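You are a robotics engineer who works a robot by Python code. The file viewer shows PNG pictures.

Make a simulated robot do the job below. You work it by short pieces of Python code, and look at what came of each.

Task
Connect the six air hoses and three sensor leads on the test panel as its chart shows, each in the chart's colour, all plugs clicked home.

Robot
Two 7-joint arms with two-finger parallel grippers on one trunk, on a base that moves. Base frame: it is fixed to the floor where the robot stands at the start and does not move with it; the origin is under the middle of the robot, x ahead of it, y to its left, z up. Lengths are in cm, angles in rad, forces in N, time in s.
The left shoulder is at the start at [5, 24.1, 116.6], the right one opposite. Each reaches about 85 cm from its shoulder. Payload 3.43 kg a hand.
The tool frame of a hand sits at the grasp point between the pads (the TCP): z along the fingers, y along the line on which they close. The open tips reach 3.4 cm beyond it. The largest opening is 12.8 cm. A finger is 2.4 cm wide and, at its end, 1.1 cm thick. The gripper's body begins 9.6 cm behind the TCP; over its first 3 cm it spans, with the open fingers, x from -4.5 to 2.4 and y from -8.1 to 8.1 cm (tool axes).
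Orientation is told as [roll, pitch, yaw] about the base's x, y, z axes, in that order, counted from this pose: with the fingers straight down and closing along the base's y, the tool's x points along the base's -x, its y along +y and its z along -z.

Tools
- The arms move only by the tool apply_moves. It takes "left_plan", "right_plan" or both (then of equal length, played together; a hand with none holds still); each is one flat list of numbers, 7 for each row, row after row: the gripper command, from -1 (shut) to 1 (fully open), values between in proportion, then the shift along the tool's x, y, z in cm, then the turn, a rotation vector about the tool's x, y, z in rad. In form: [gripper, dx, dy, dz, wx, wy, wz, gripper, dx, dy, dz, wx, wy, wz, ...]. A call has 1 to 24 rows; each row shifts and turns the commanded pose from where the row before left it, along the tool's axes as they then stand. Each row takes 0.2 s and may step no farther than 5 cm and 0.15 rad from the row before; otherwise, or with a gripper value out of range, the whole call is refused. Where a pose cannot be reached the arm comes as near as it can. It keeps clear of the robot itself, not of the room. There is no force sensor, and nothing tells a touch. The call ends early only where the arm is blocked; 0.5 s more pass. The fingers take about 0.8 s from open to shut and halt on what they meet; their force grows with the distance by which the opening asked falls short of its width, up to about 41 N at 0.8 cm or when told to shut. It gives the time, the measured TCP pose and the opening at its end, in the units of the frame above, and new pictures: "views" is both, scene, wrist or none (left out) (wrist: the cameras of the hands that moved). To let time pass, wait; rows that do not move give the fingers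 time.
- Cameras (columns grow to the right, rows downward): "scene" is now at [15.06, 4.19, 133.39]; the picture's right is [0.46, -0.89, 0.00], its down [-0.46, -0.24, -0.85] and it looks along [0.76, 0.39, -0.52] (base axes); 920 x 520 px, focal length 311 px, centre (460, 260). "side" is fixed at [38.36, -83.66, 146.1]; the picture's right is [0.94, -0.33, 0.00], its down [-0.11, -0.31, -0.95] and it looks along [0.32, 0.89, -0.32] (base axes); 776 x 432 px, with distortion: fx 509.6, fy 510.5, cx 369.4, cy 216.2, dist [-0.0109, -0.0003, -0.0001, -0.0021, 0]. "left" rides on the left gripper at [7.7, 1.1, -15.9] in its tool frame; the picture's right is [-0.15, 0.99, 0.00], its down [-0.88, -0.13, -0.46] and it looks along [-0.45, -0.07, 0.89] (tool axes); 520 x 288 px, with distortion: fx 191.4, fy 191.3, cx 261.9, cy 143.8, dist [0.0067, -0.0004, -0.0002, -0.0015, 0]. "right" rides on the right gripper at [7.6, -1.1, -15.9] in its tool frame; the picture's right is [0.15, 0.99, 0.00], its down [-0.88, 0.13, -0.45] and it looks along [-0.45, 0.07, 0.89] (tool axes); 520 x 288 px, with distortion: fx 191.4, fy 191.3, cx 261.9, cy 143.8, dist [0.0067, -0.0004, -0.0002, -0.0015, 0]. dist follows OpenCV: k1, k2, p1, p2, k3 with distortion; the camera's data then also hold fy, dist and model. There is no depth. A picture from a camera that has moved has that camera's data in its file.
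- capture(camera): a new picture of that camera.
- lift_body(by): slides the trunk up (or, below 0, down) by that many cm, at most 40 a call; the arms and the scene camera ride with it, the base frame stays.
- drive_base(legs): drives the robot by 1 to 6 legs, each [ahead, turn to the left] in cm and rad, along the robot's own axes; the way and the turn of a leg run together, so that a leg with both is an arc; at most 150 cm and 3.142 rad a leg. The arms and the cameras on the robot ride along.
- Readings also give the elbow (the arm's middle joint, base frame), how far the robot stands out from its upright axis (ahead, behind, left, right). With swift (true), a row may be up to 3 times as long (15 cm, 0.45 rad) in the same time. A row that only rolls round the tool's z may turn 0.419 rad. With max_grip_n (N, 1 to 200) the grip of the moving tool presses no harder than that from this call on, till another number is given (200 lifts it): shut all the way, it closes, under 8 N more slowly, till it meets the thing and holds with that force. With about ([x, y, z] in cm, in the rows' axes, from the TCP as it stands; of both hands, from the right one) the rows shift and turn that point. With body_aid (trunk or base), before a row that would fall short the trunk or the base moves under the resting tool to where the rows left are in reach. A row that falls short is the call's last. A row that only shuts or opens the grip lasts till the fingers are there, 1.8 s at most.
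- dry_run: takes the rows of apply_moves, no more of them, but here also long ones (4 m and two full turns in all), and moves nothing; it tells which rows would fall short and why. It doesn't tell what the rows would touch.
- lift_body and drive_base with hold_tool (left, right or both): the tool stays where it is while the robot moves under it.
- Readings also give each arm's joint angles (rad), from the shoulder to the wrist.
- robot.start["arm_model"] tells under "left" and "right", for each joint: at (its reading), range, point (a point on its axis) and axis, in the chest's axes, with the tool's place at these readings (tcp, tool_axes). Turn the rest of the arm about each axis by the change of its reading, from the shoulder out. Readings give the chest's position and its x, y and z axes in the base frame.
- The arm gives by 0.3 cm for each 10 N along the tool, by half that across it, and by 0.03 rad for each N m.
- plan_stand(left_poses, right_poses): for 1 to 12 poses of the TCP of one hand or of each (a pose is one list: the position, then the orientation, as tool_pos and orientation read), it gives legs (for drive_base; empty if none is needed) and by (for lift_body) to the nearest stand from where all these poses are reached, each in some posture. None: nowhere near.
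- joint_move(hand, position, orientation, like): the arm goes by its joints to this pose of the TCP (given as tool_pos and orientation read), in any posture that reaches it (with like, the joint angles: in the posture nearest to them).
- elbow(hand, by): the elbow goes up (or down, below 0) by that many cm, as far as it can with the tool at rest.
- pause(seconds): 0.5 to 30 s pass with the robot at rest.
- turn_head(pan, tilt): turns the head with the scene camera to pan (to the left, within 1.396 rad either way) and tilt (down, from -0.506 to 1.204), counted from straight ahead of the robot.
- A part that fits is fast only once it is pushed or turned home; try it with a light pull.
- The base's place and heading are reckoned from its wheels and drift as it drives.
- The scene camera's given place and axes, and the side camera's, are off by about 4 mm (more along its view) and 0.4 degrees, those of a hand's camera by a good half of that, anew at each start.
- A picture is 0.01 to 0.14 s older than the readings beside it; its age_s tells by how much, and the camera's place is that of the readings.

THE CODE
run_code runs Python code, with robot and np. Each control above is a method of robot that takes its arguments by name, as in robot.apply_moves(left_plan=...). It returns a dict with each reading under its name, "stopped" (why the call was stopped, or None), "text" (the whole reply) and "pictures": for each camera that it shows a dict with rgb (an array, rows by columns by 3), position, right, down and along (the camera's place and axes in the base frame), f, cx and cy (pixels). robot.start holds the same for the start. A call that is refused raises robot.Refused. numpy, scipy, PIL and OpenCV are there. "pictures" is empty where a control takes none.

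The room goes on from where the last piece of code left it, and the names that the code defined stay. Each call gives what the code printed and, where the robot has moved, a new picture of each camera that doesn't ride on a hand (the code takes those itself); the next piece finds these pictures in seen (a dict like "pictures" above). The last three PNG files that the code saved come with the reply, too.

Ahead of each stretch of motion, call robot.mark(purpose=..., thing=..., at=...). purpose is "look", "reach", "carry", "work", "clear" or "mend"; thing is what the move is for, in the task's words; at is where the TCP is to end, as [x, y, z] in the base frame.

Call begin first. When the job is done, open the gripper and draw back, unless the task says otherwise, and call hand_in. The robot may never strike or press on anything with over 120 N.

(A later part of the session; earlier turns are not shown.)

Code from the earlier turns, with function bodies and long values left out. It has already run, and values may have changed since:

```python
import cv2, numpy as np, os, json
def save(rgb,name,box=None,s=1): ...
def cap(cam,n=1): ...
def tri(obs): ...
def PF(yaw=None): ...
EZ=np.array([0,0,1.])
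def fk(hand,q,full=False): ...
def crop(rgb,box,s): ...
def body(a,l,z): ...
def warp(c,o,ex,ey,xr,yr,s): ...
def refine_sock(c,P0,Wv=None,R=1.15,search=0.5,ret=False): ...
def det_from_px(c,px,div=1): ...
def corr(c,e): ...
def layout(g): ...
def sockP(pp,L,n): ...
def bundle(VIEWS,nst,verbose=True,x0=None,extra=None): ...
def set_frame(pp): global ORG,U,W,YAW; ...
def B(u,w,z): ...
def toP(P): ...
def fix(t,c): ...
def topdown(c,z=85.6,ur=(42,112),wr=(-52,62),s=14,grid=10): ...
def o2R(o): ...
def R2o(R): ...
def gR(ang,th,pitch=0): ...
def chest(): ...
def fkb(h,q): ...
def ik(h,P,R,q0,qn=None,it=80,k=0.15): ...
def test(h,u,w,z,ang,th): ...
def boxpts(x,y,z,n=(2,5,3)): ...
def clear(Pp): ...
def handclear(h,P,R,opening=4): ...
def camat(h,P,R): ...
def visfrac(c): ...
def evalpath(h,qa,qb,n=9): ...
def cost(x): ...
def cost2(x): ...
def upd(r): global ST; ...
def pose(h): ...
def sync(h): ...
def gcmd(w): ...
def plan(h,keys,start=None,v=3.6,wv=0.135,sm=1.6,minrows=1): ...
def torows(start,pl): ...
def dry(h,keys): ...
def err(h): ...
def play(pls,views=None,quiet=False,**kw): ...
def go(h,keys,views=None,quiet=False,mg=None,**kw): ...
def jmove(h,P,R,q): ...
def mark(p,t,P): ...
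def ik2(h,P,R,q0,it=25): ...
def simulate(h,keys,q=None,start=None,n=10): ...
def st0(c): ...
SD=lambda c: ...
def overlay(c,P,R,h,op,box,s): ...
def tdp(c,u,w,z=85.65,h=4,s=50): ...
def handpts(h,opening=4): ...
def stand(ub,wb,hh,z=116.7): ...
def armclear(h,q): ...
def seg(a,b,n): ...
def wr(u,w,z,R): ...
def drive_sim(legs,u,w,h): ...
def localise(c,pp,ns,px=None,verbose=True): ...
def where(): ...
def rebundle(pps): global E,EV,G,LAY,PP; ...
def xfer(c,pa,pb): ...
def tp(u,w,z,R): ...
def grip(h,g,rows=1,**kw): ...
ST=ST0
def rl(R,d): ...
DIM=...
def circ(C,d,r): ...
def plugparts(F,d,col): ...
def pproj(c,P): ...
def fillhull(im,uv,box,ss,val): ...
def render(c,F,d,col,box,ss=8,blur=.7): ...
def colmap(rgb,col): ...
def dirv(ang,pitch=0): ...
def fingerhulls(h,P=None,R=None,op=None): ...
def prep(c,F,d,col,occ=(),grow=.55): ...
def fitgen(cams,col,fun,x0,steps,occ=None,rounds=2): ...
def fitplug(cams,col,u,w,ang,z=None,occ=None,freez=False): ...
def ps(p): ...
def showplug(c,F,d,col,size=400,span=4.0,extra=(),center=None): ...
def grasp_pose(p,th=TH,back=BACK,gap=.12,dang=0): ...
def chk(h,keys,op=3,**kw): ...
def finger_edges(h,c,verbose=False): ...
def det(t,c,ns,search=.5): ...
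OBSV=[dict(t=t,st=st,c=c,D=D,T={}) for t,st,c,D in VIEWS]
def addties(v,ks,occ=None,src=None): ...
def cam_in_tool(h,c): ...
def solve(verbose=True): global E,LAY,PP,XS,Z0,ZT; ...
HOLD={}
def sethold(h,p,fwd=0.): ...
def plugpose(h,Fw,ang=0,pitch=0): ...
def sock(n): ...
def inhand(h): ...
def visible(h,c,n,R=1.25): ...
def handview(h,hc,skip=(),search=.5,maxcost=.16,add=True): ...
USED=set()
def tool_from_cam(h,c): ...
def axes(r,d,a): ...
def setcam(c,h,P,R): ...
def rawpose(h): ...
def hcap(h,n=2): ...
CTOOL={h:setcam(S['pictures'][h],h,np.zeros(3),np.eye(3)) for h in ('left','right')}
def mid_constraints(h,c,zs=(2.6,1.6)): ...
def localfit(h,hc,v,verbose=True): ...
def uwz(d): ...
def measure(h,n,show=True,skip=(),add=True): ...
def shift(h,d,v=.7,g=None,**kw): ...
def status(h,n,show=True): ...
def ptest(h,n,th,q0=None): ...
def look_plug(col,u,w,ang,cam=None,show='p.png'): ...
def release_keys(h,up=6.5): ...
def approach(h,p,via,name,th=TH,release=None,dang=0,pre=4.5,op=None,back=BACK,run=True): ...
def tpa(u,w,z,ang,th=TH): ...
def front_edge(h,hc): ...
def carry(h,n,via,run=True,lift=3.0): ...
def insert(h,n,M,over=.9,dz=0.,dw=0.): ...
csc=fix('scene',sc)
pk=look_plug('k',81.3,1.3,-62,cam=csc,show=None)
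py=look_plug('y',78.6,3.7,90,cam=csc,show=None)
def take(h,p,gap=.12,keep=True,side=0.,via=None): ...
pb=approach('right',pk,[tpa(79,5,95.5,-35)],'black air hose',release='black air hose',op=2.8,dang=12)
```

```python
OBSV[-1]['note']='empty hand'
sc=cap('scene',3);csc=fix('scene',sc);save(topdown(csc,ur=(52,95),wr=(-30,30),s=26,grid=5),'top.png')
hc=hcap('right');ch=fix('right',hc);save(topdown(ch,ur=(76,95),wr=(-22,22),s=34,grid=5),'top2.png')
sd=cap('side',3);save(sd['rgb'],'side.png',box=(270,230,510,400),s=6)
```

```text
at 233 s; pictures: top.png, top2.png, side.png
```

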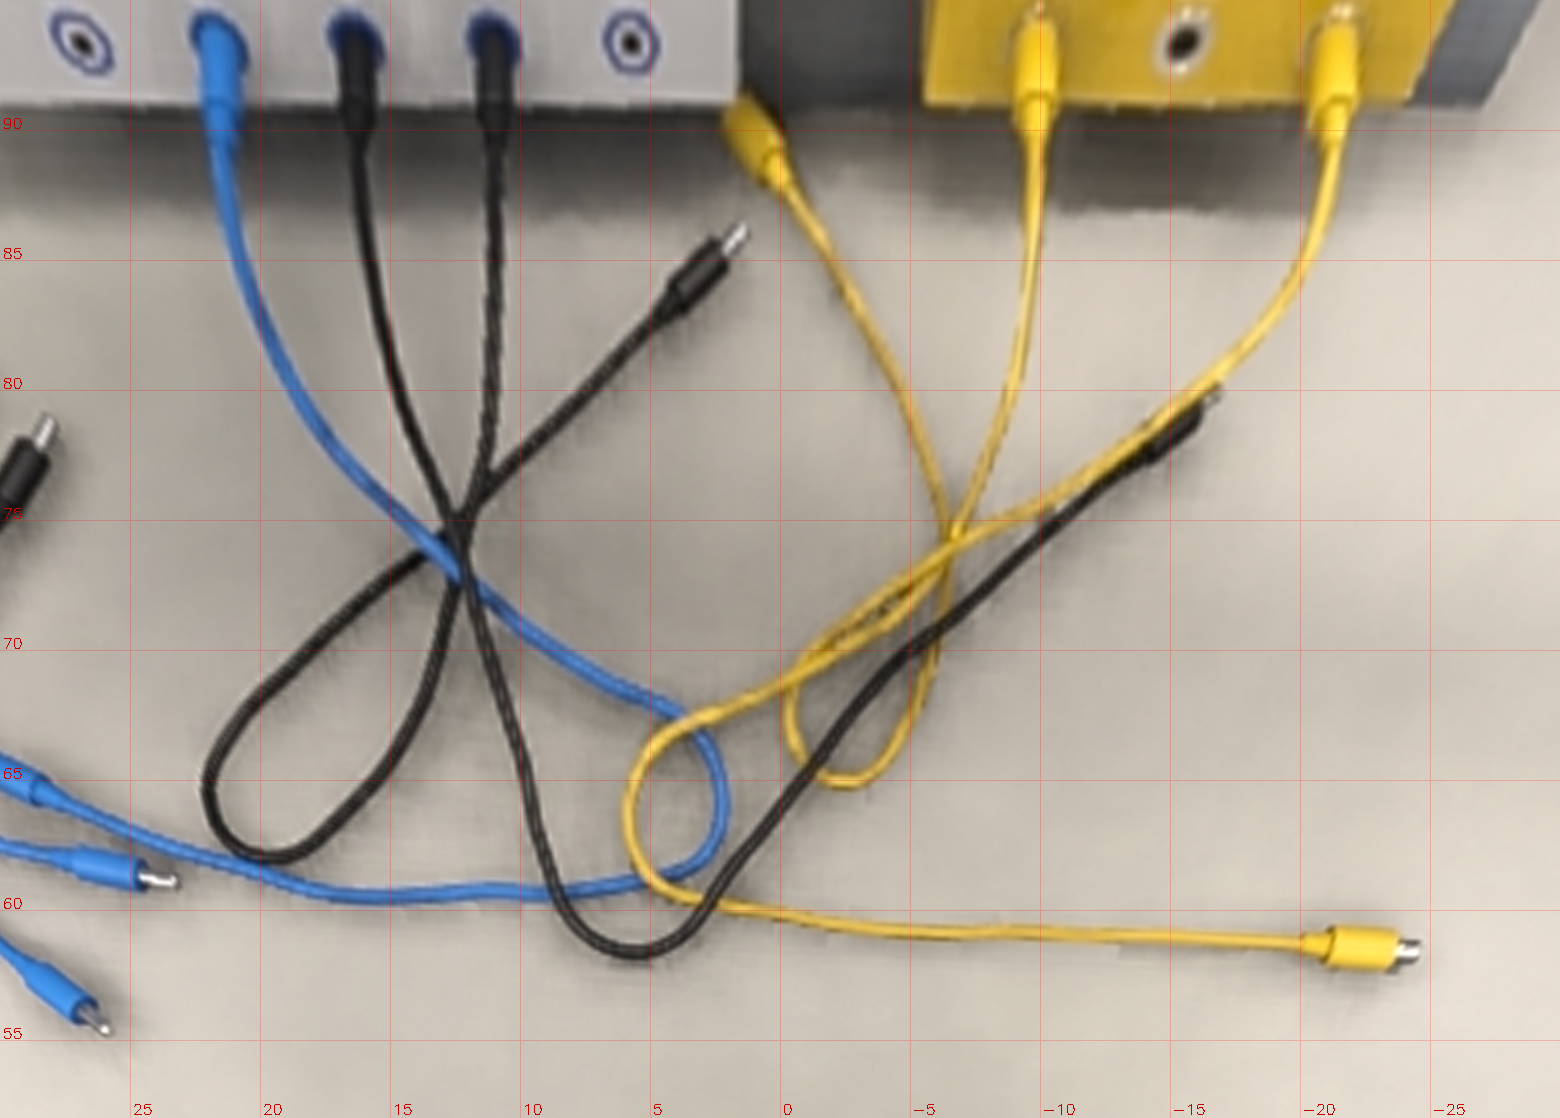

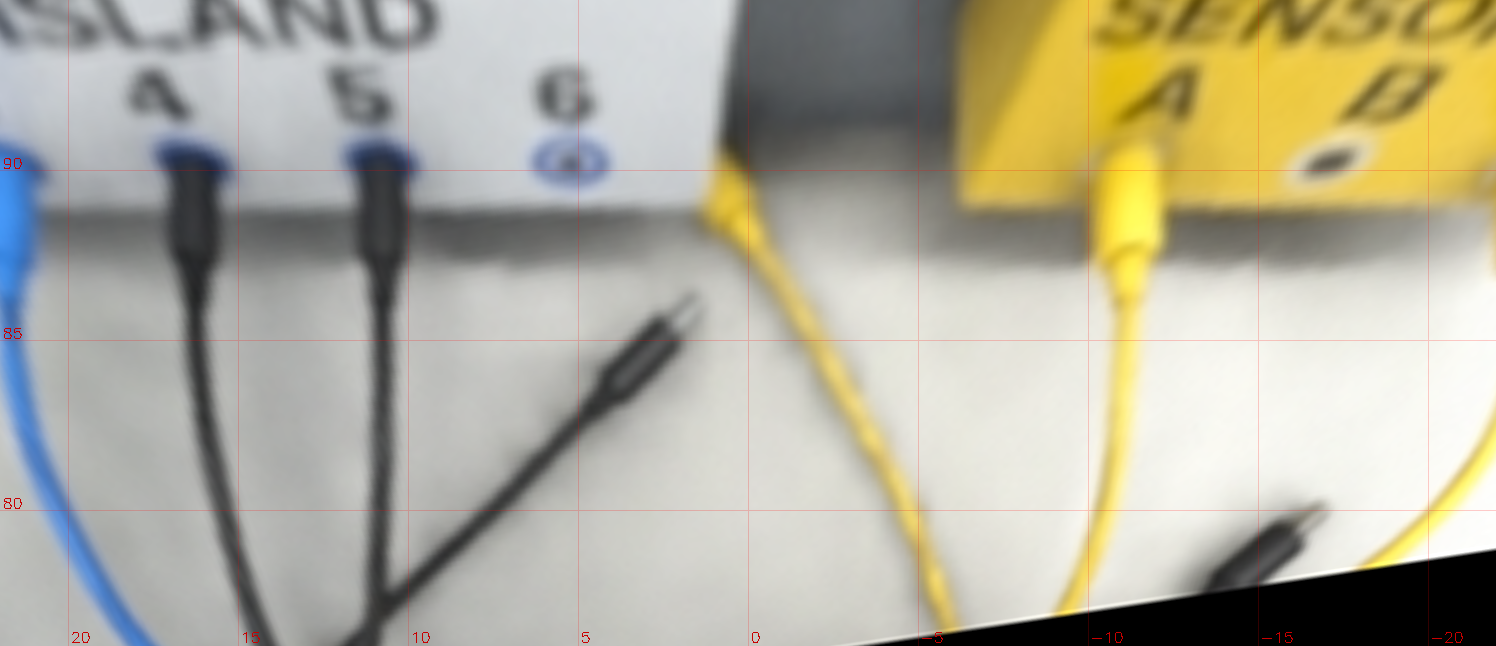

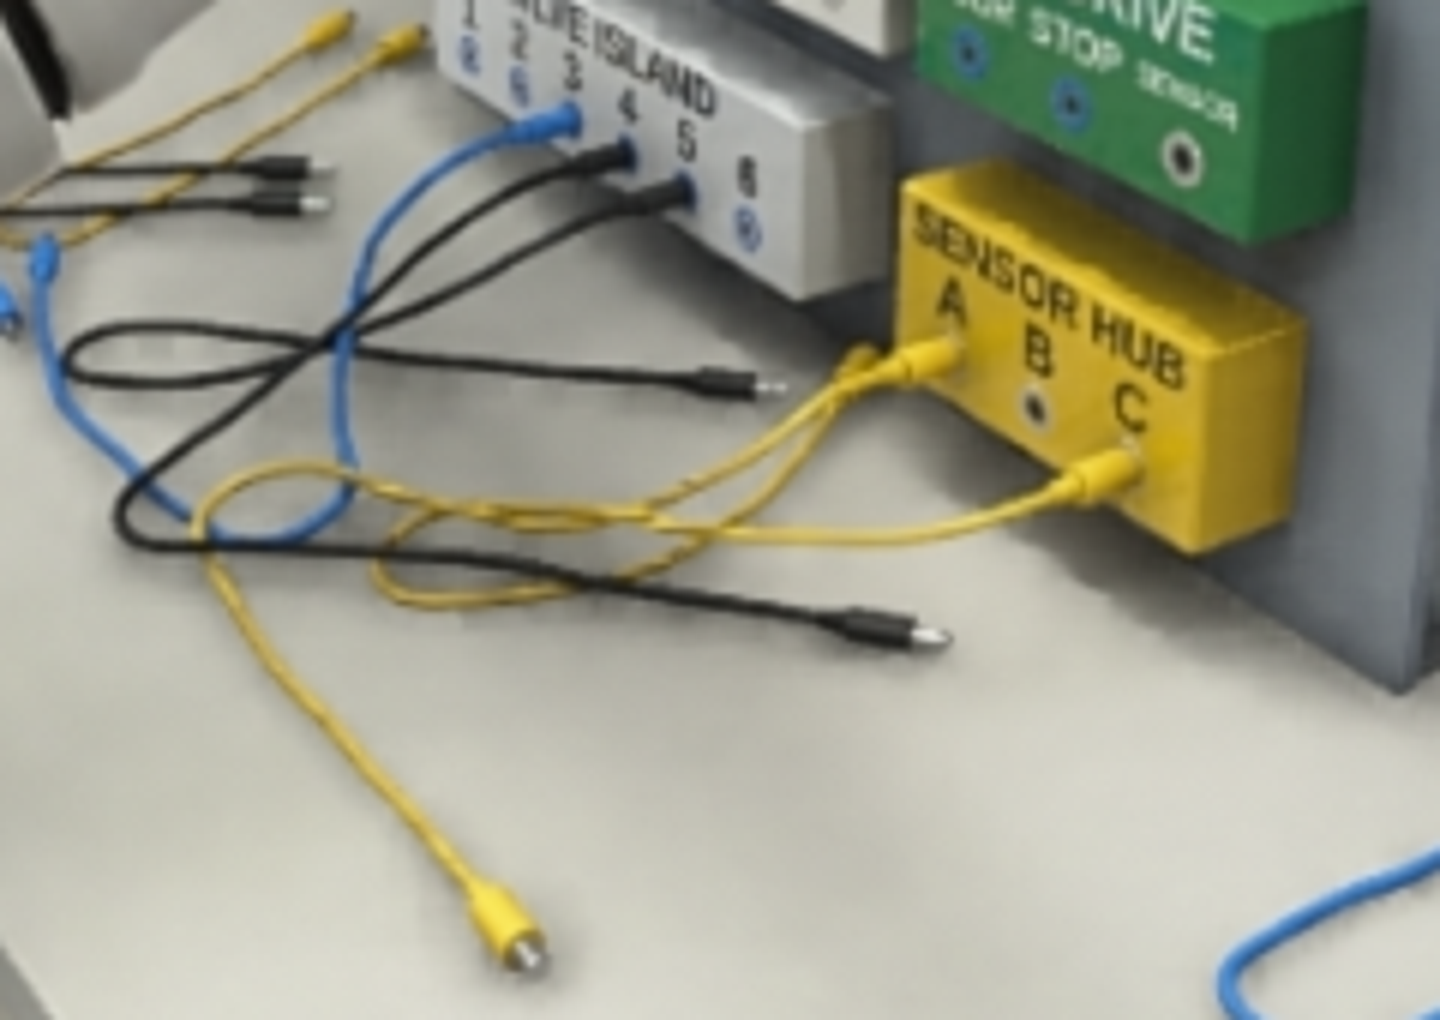

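```python
def plugclear(h,P,R,op,skip=()):
    o=op/2;pts=np.vstack([boxpts((-1.2,1.2),(s*o,s*(o+1.1)),(0.2,3.4),(3,2,5)) for s in (-1,1)]+[boxpts((-1.2,1.2),(s*o,s*(o+1.9)),(-9.6,0.2),(3,3,15)) for s in (-1,1)]+[boxpts((-2.4,2.4),(-6.45,6.45),(-14.7,-9.6),(4,14,6)),boxpts((-4.5,-2.4),(-1.9,1.9),(-14.5,-9.6),(3,4,5)),boxpts((6.3,11),(-3,3),(-20,-15.3),(3,3,3))])
    Q=toP(P+pts@R.T);best=(99,'')
    for n in USED:
        if n in skip: continue
        s=toP(sock(n));du=np.maximum(0,82.7-Q[:,0]);d=np.sqrt(du**2+(Q[:,1]-s[1])**2+(Q[:,2]-s[2])**2).min()-.7
        if d<best[0]: best=(round(float(d),1),n)
    return best
pk=look_plug('k',84.3,3.1,-42,cam=csc,show=None);pk2=fitplug([ch],'k',84.3,3.1,-42);print(ps(pk2))
save(np.hstack([showplug(csc,pk['F'],pk['d'],'k',600,5),showplug(ch,pk2['F'],pk2['d'],'k',600,5)]),'p.png')
for th in (20,25,30):
  for dang in (0,10,20):
    P,R=grasp_pose(pk,th,1.4,dang=dang);q,mm,em=simulate('right',[(P,R)])
    print(th,dang,'clear %.2f %.2f'%(handclear('right',P,R,2.6),handclear('right',P-R[:,2]*4.5,R,2.6)),plugclear('right',P,R,2.6),plugclear('right',P-R[:,2]*4.5,R,2.6),q,'%.2f %.2f arm %.1f'%(mm,em,armclear('right',q)))
```

```text
scene k u=84.37 w=3.15 z=85.52 ang=-43.1 score=0.929
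k u=84.35 w=3.21 z=85.52 ang=-44.9 score=0.979
20 0 clear 0.31 0.59 (0.9, 'V5') (0.9, 'V5') [ 1.65  0.05 -1.95  1.09  1.5  -1.43  2.03] 0.45 0.00 arm 4.0
20 10 clear 0.78 1.31 (1.0, 'V5') (1.1, 'V5') [ 1.66  0.1  -1.94  1.2   1.46 -1.38  1.91] 0.51 0.00 arm 5.0
20 20 clear 1.17 1.71 (1.4, 'V5') (1.5, 'V5') [ 1.67  0.16 -1.94  1.29  1.42 -1.32  1.79] 0.53 0.00 arm 5.8
25 0 clear 0.59 1.23 (0.4, 'V5') (0.4, 'V5') [ 1.65  0.01 -1.97  1.11  1.44 -1.46  2.09] 0.41 0.00 arm 5.6
25 10 clear 0.93 1.65 (0.7, 'V5') (0.7, 'V5') [ 1.68  0.07 -1.98  1.23  1.39 -1.39  2.  ] 0.47 0.00 arm 6.8
25 20 clear 1.38 2.08 (1.3, 'V5') (1.4, 'V5') [ 1.69  0.14 -1.98  1.34  1.34 -1.33  1.89] 0.54 0.00 arm 7.8
30 0 clear 0.70 1.52 (0.0, 'V5') (-0.0, 'V5') [ 1.65 -0.03 -1.99  1.11  1.38 -1.5   2.14] 0.37 0.00 arm 7.1
30 10 clear 1.11 1.98 (0.6, 'V5') (0.6, 'V5') [ 1.68  0.04 -2.01  1.26  1.33 -1.42  2.07] 0.44 0.00 arm 8.6
30 20 clear 1.61 2.45 (1.4, 'V5') (1.5, 'V5') [ 1.7   0.11 -2.01  1.39  1.27 -1.35  1.98] 0.51 0.00 arm 9.7
at 233 s; pictures: p.png
```

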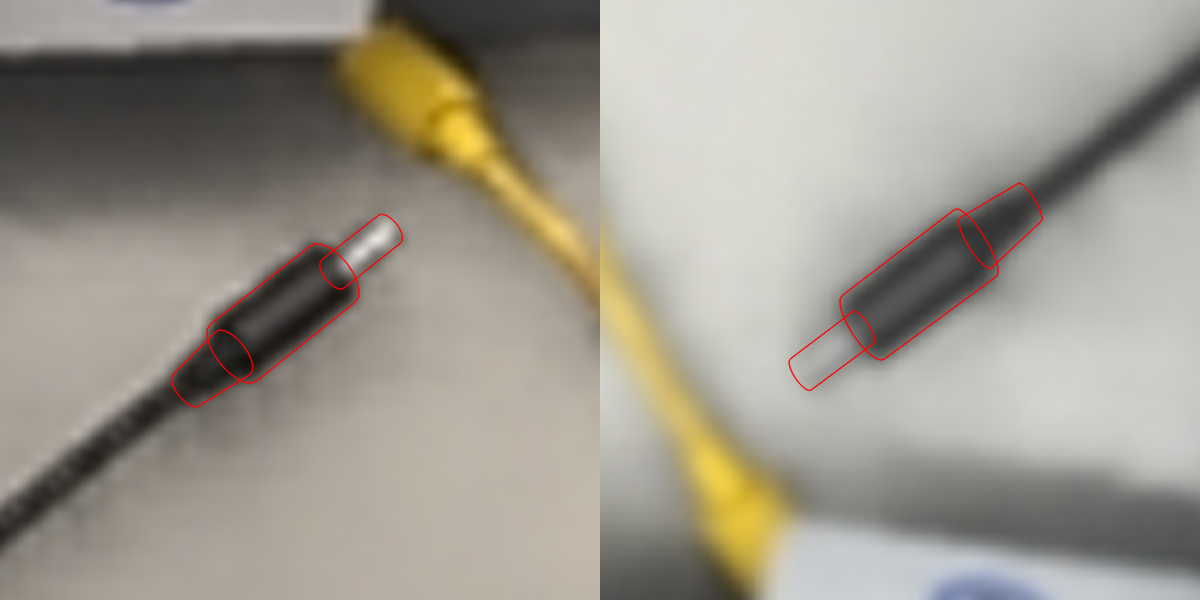

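```python
def take(h,p,gap=.12,keep=True,side=0.,via=None):
    p=dict(p);d=dirv(p['ang']+p['dang'],p.get('pitch',0));p['F']=p['F']+np.cross(EZ,dirv(p['ang']+p['dang']))*side
    Pg,Rg=grasp_pose(p,p['th'],p['back'],gap,p['dang'])
    go(h,([(Pg+v,Rg,None,1.7) for v in via] if via is not None else [])+[(Pg,Rg,None,1.7 if via is None else 1.2)],quiet=True,sm=1.6 if via is None else 1.0)
    hc=hcap(h);ez=pose(h)[0][2]-Pg[2];print('height error before closing %.2f'%ez)
    if ez>.27:
        save(hc['rgb'],'g.png',s=3);return False
    grip(h,-1)
    hc=hcap(h);P,R=pose(h);ez=P[2]-Pg[2];P=(P+2*Pg)/3;R=Rg
    F=p['F']-p['d']*1.2+d*1.2
    Ft=R.T@(F-P);Ft[1]=0;dt=R.T@d;dt[1]=0;dt/=np.linalg.norm(dt)
    HOLD[h]=dict(F=Ft,d=dt,col=p['col'],th=np.degrees(np.arctan2(dt[2],-dt[0])),name=p['name'])
    e=front_edge(h,hc);print('hold',Ft,'front edge %.2f'%e,'height error %.2f'%ez)
    if abs(e)<.45: HOLD[h]['F']=Ft+dt*e*.7
    c=fix(h,hc);ct=dict(fix(h,CTOOL[h]),rgb=hc['rgb'])
    save(np.hstack([showplug(ct,HOLD[h]['F'],dt,p['col'],500,3.5),showplug(ct,HOLD[h]['F']+[0,1e3,0],dt,p['col'],500,3.5,center=HOLD[h]['F']-dt*.8)]),'g.png')
    w=ST[h+'_width'];return abs(w-(2*DIM[p['col']]['r']-.08))<.13 and ez<.25
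_mark=mark
def mendmark(p,t,P): _mark('mend',t,P)
mark=mendmark
pb=approach('right',pk2,[tpa(80.5,4.5,99,-12,21)],'black air hose',th=22,op=2.6,dang=13)
mark=_mark
```

```text
rows 6 clear 1.5 q [ 1.75  0.1  -1.92  1.28  1.48 -1.44  1.96] margin 0.50 err 0.00
right t=235.0 tcp [81.62  4.99 92.61] err [-0.05  0.04 -0.21] [-0. -2.  2.] w 2.52 q [ 1.75  0.09 -1.93  1.28  1.48 -1.44  1.96] chest z 117.05
hand  k u=84.27 w=3.29 z=85.52 ang=-44.1 score=0.937 diff [-0.07  0.09  0.  ]
at 235 s; pictures: scene, side, p.png
```

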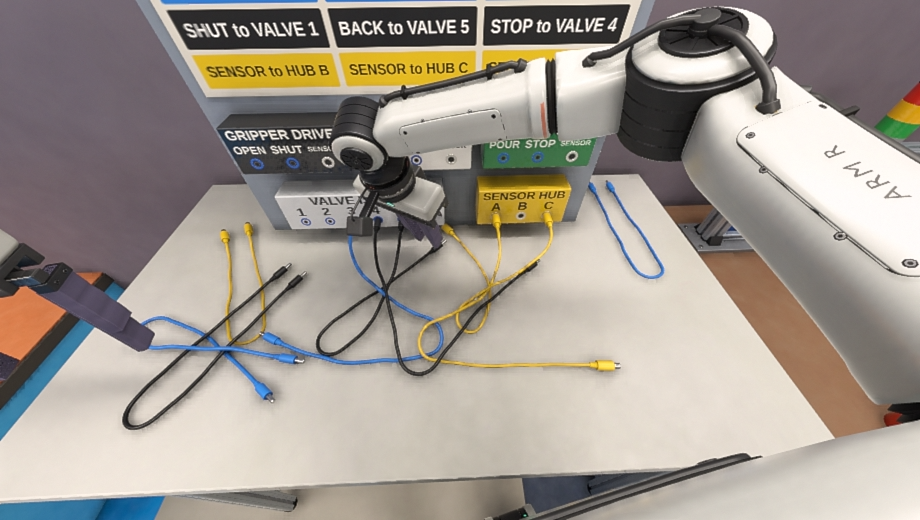

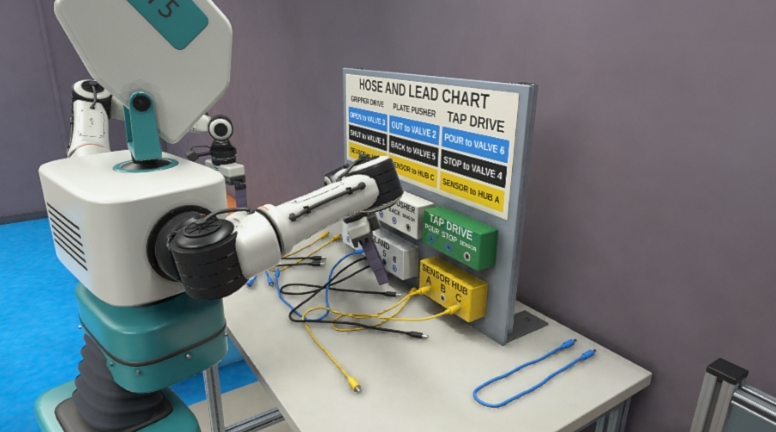

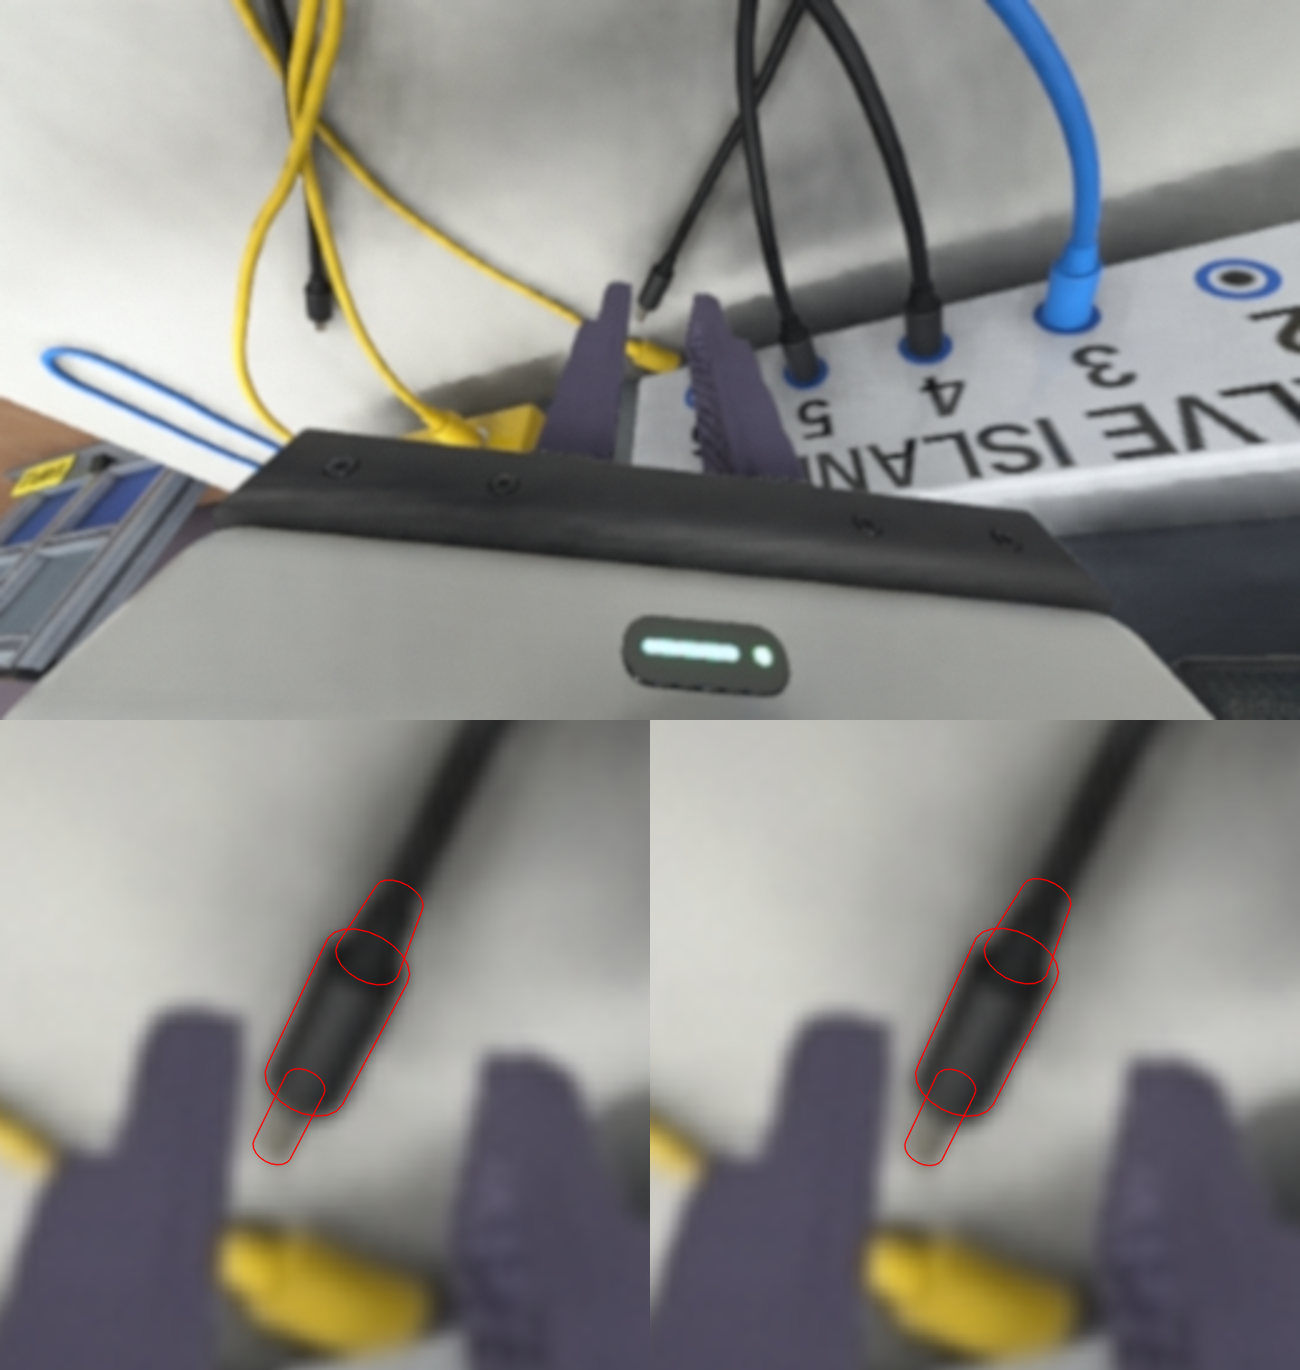

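```python
pb['F']=pb['F']+pb['d']*.15
ok=take('right',pb);print(ok)
```

```text
height error before closing -0.03
right t=237.0 tcp [82.9   4.09 88.57] err [-0.21  0.07 -0.07] [-3. -4. -5.] w 1.1 q [ 1.68  0.1  -1.97  1.24  1.43 -1.36  1.93] chest z 117.13
hold [-1.39  0.    3.91] front edge 0.30 height error -0.04
True
at 237 s; pictures: scene, side, g.png
```

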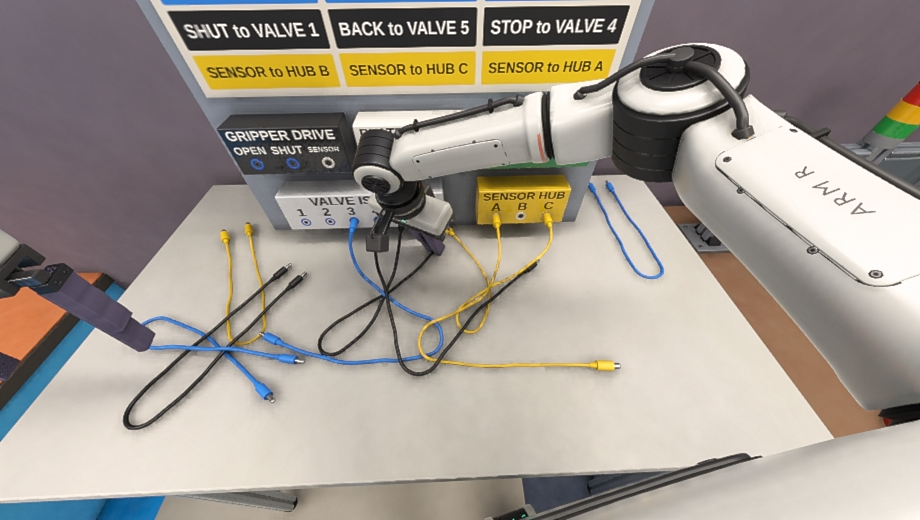

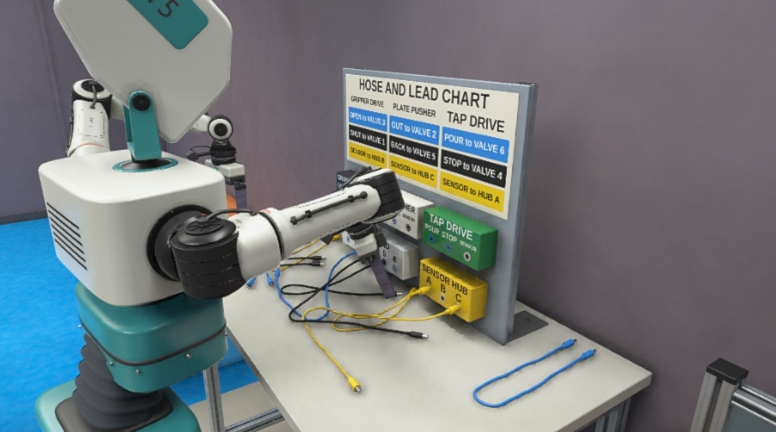

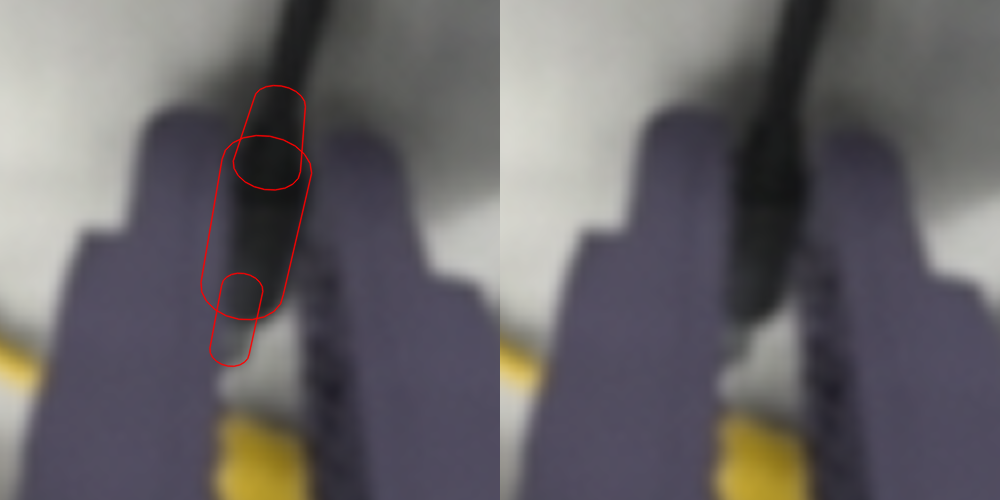

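```python
M=carry('right','P2',[(81.5,3.5,89.5,-26,2.2),(78.5,4.8,100,-8,3)],lift=1.0)
sc=cap('scene',2);csc=fix('scene',sc);save(topdown(csc,ur=(52,95),wr=(-30,30),s=26,grid=5),'top.png')
```

```text
rows 12 clear 1.2 q [ 1.97  0.25 -1.75  1.43  1.59 -1.47  1.37] margin 0.50 err 0.00
right t=240.2 tcp [ 80.97   5.45 106.97] err [-0.17 -0.05 -0.13] [-2. -0.  5.] w 1.11 q [ 1.98  0.26 -1.76  1.44  1.6  -1.47  1.38] chest z 116.89
G1 0.09 [-0.02  0.03] | G2 0.06 [-0.04  0.04] | G3 0.04 [-0.03  0.03] | P3 0.00 [-0.05  0.08] | T1 0.03 [-0.04  0.07] | T2 0.04 [-0.02  0.07] | T3 0.12 [-0.02  0.07] | V1 0.05 [-0.03  0.06] | V2 0.06 [-0.02  0.07] | V6 0.04 [-0.06  0.08] | HB 0.02 [-0.02  0.09]
local [-0.07  0.03 -0.03 -0.48  0.63 -0.52] res px 0.14
tip-socket [-1.14 -0.09  0.01] dir [ 1. -0.  0.] | by readings [-1.15 -0.04 -0.04] | by cmd [-1. -0.  0.]
at 243 s; pictures: scene, side, m.png, top.png
```

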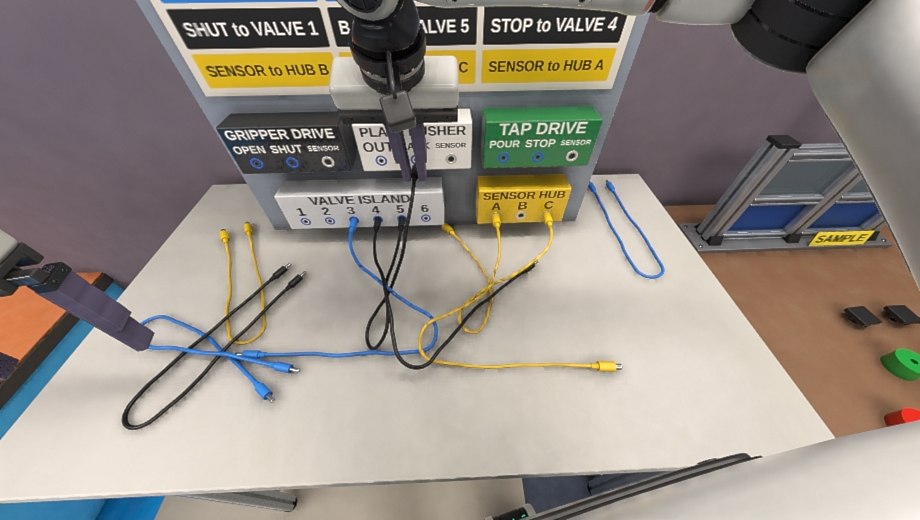

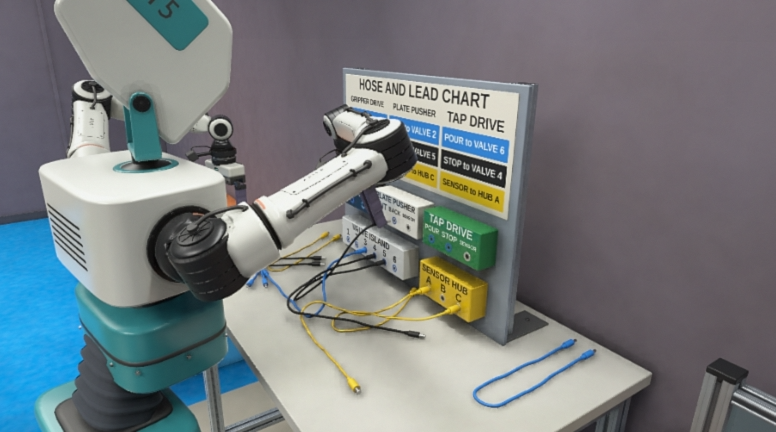

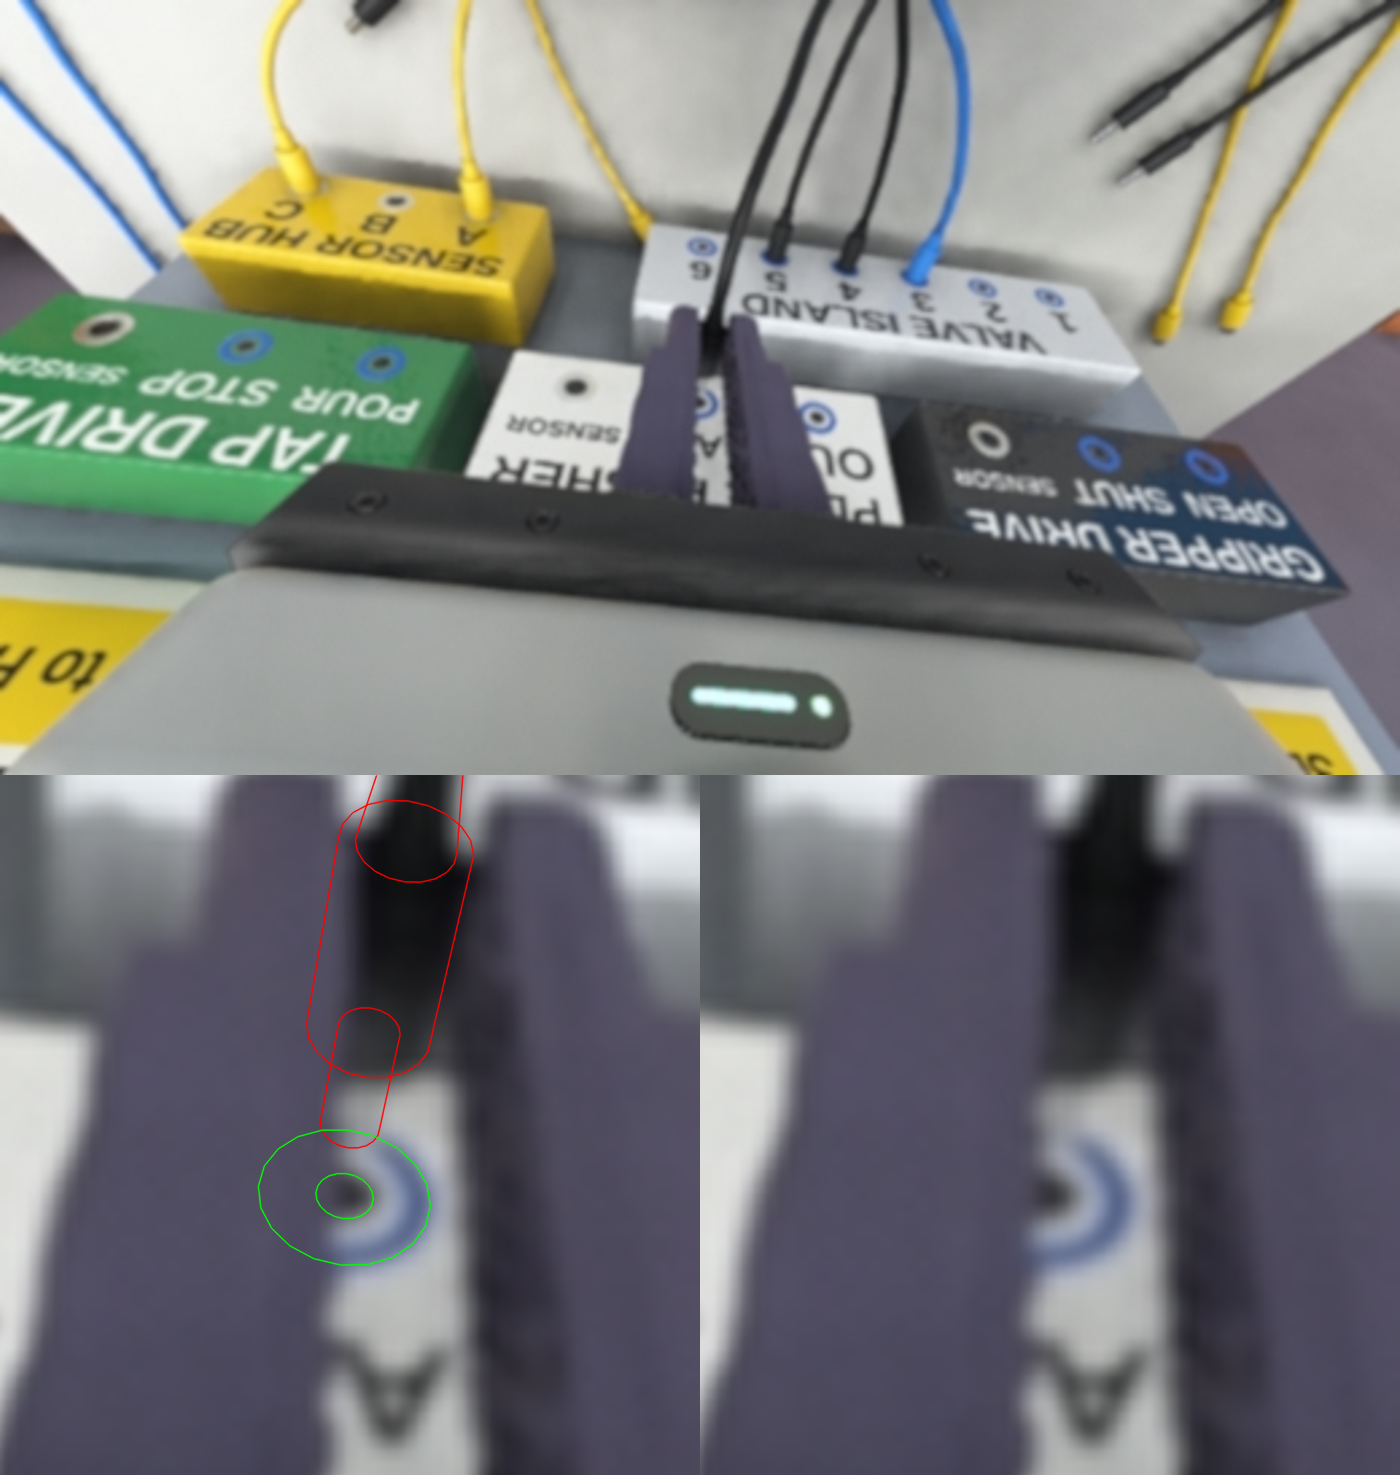

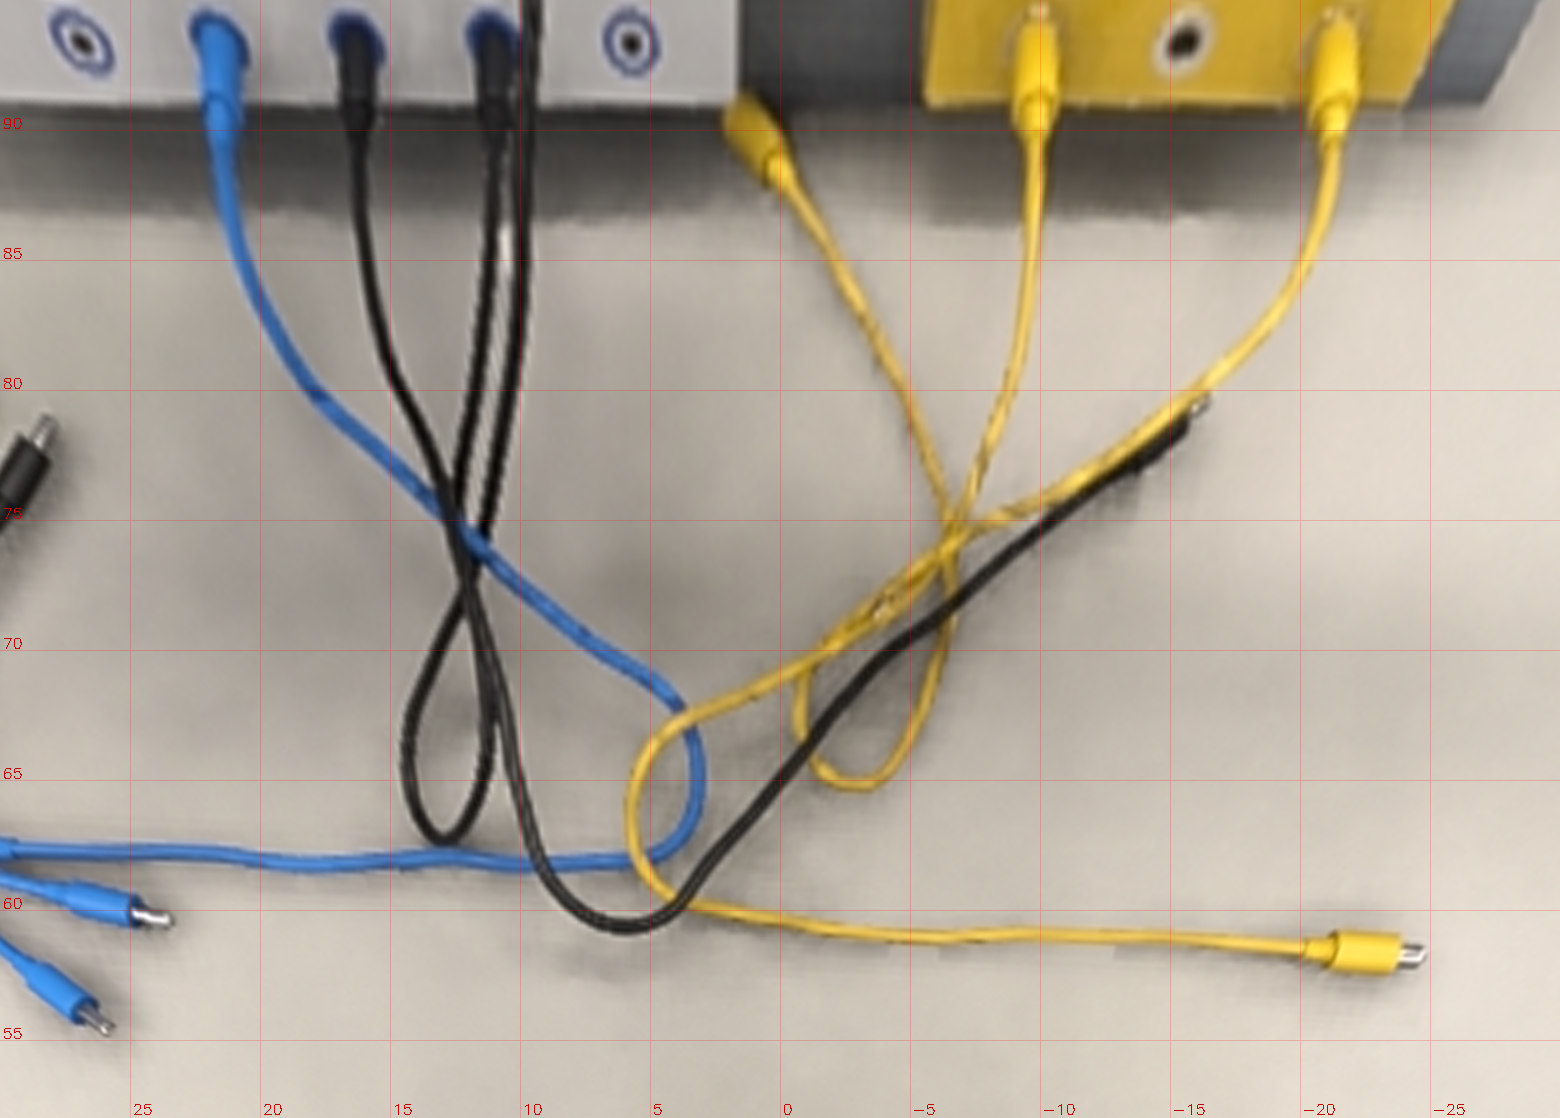

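```python
ok=insert('right','P2',M)
sc=cap('scene',2);csc=fix('scene',sc);save(topdown(csc),'top.png')
sd=cap('side',3);save(sd['rgb'],'side.png',box=(270,190,510,400),s=5)
```

```text
G1 0.08 [0.03 0.04] | G2 0.07 [0.03 0.04] | G3 0.03 [0.04 0.04] | P1 0.02 [0.03 0.04] | P3 0.01 [-0.01  0.01] | T1 0.03 [-0.07 -0.  ] | T2 0.05 [-0.08 -0.02] | V1 0.10 [0.01 0.1 ] | V2 0.10 [0.03 0.08] | V6 0.08 [0.01 0.04] | HB 0.03 [-0.08 -0.08]
F-socket seen [-0.02 -0.02 -0.1 ] read [ 0.03 -0.03 -0.17] cmd [ 1.04  0.09 -0.01] rot err [ 1. 20.  0.]
G1 0.08 [-0.05 -0.03] | G2 0.07 [-0.04 -0.01] | G3 0.02 [-0.   -0.02] | P1 0.02 [ 0.01 -0.  ] | P3 0.00 [ 0.04 -0.01] | T1 0.04 [ 0.05 -0.01] | T2 0.05 [ 0.06 -0.04] | V1 0.09 [-0.03  0.02] | V2 0.10 [-0.02  0.04] | V6 0.05 [ 0.03 -0.01] | HB 0.02 [ 0.04 -0.01]
F-socket seen [-0.03 -0.02 -0.12] read [-0.07 -0.06 -0.07] cmd [-0.29  0.09 -0.01] rot err [-2. -8.  4.]
P2 HOME AND HOLDS width 1.11
at 246 s; pictures: scene, side, i.png, top.png, side.png
```

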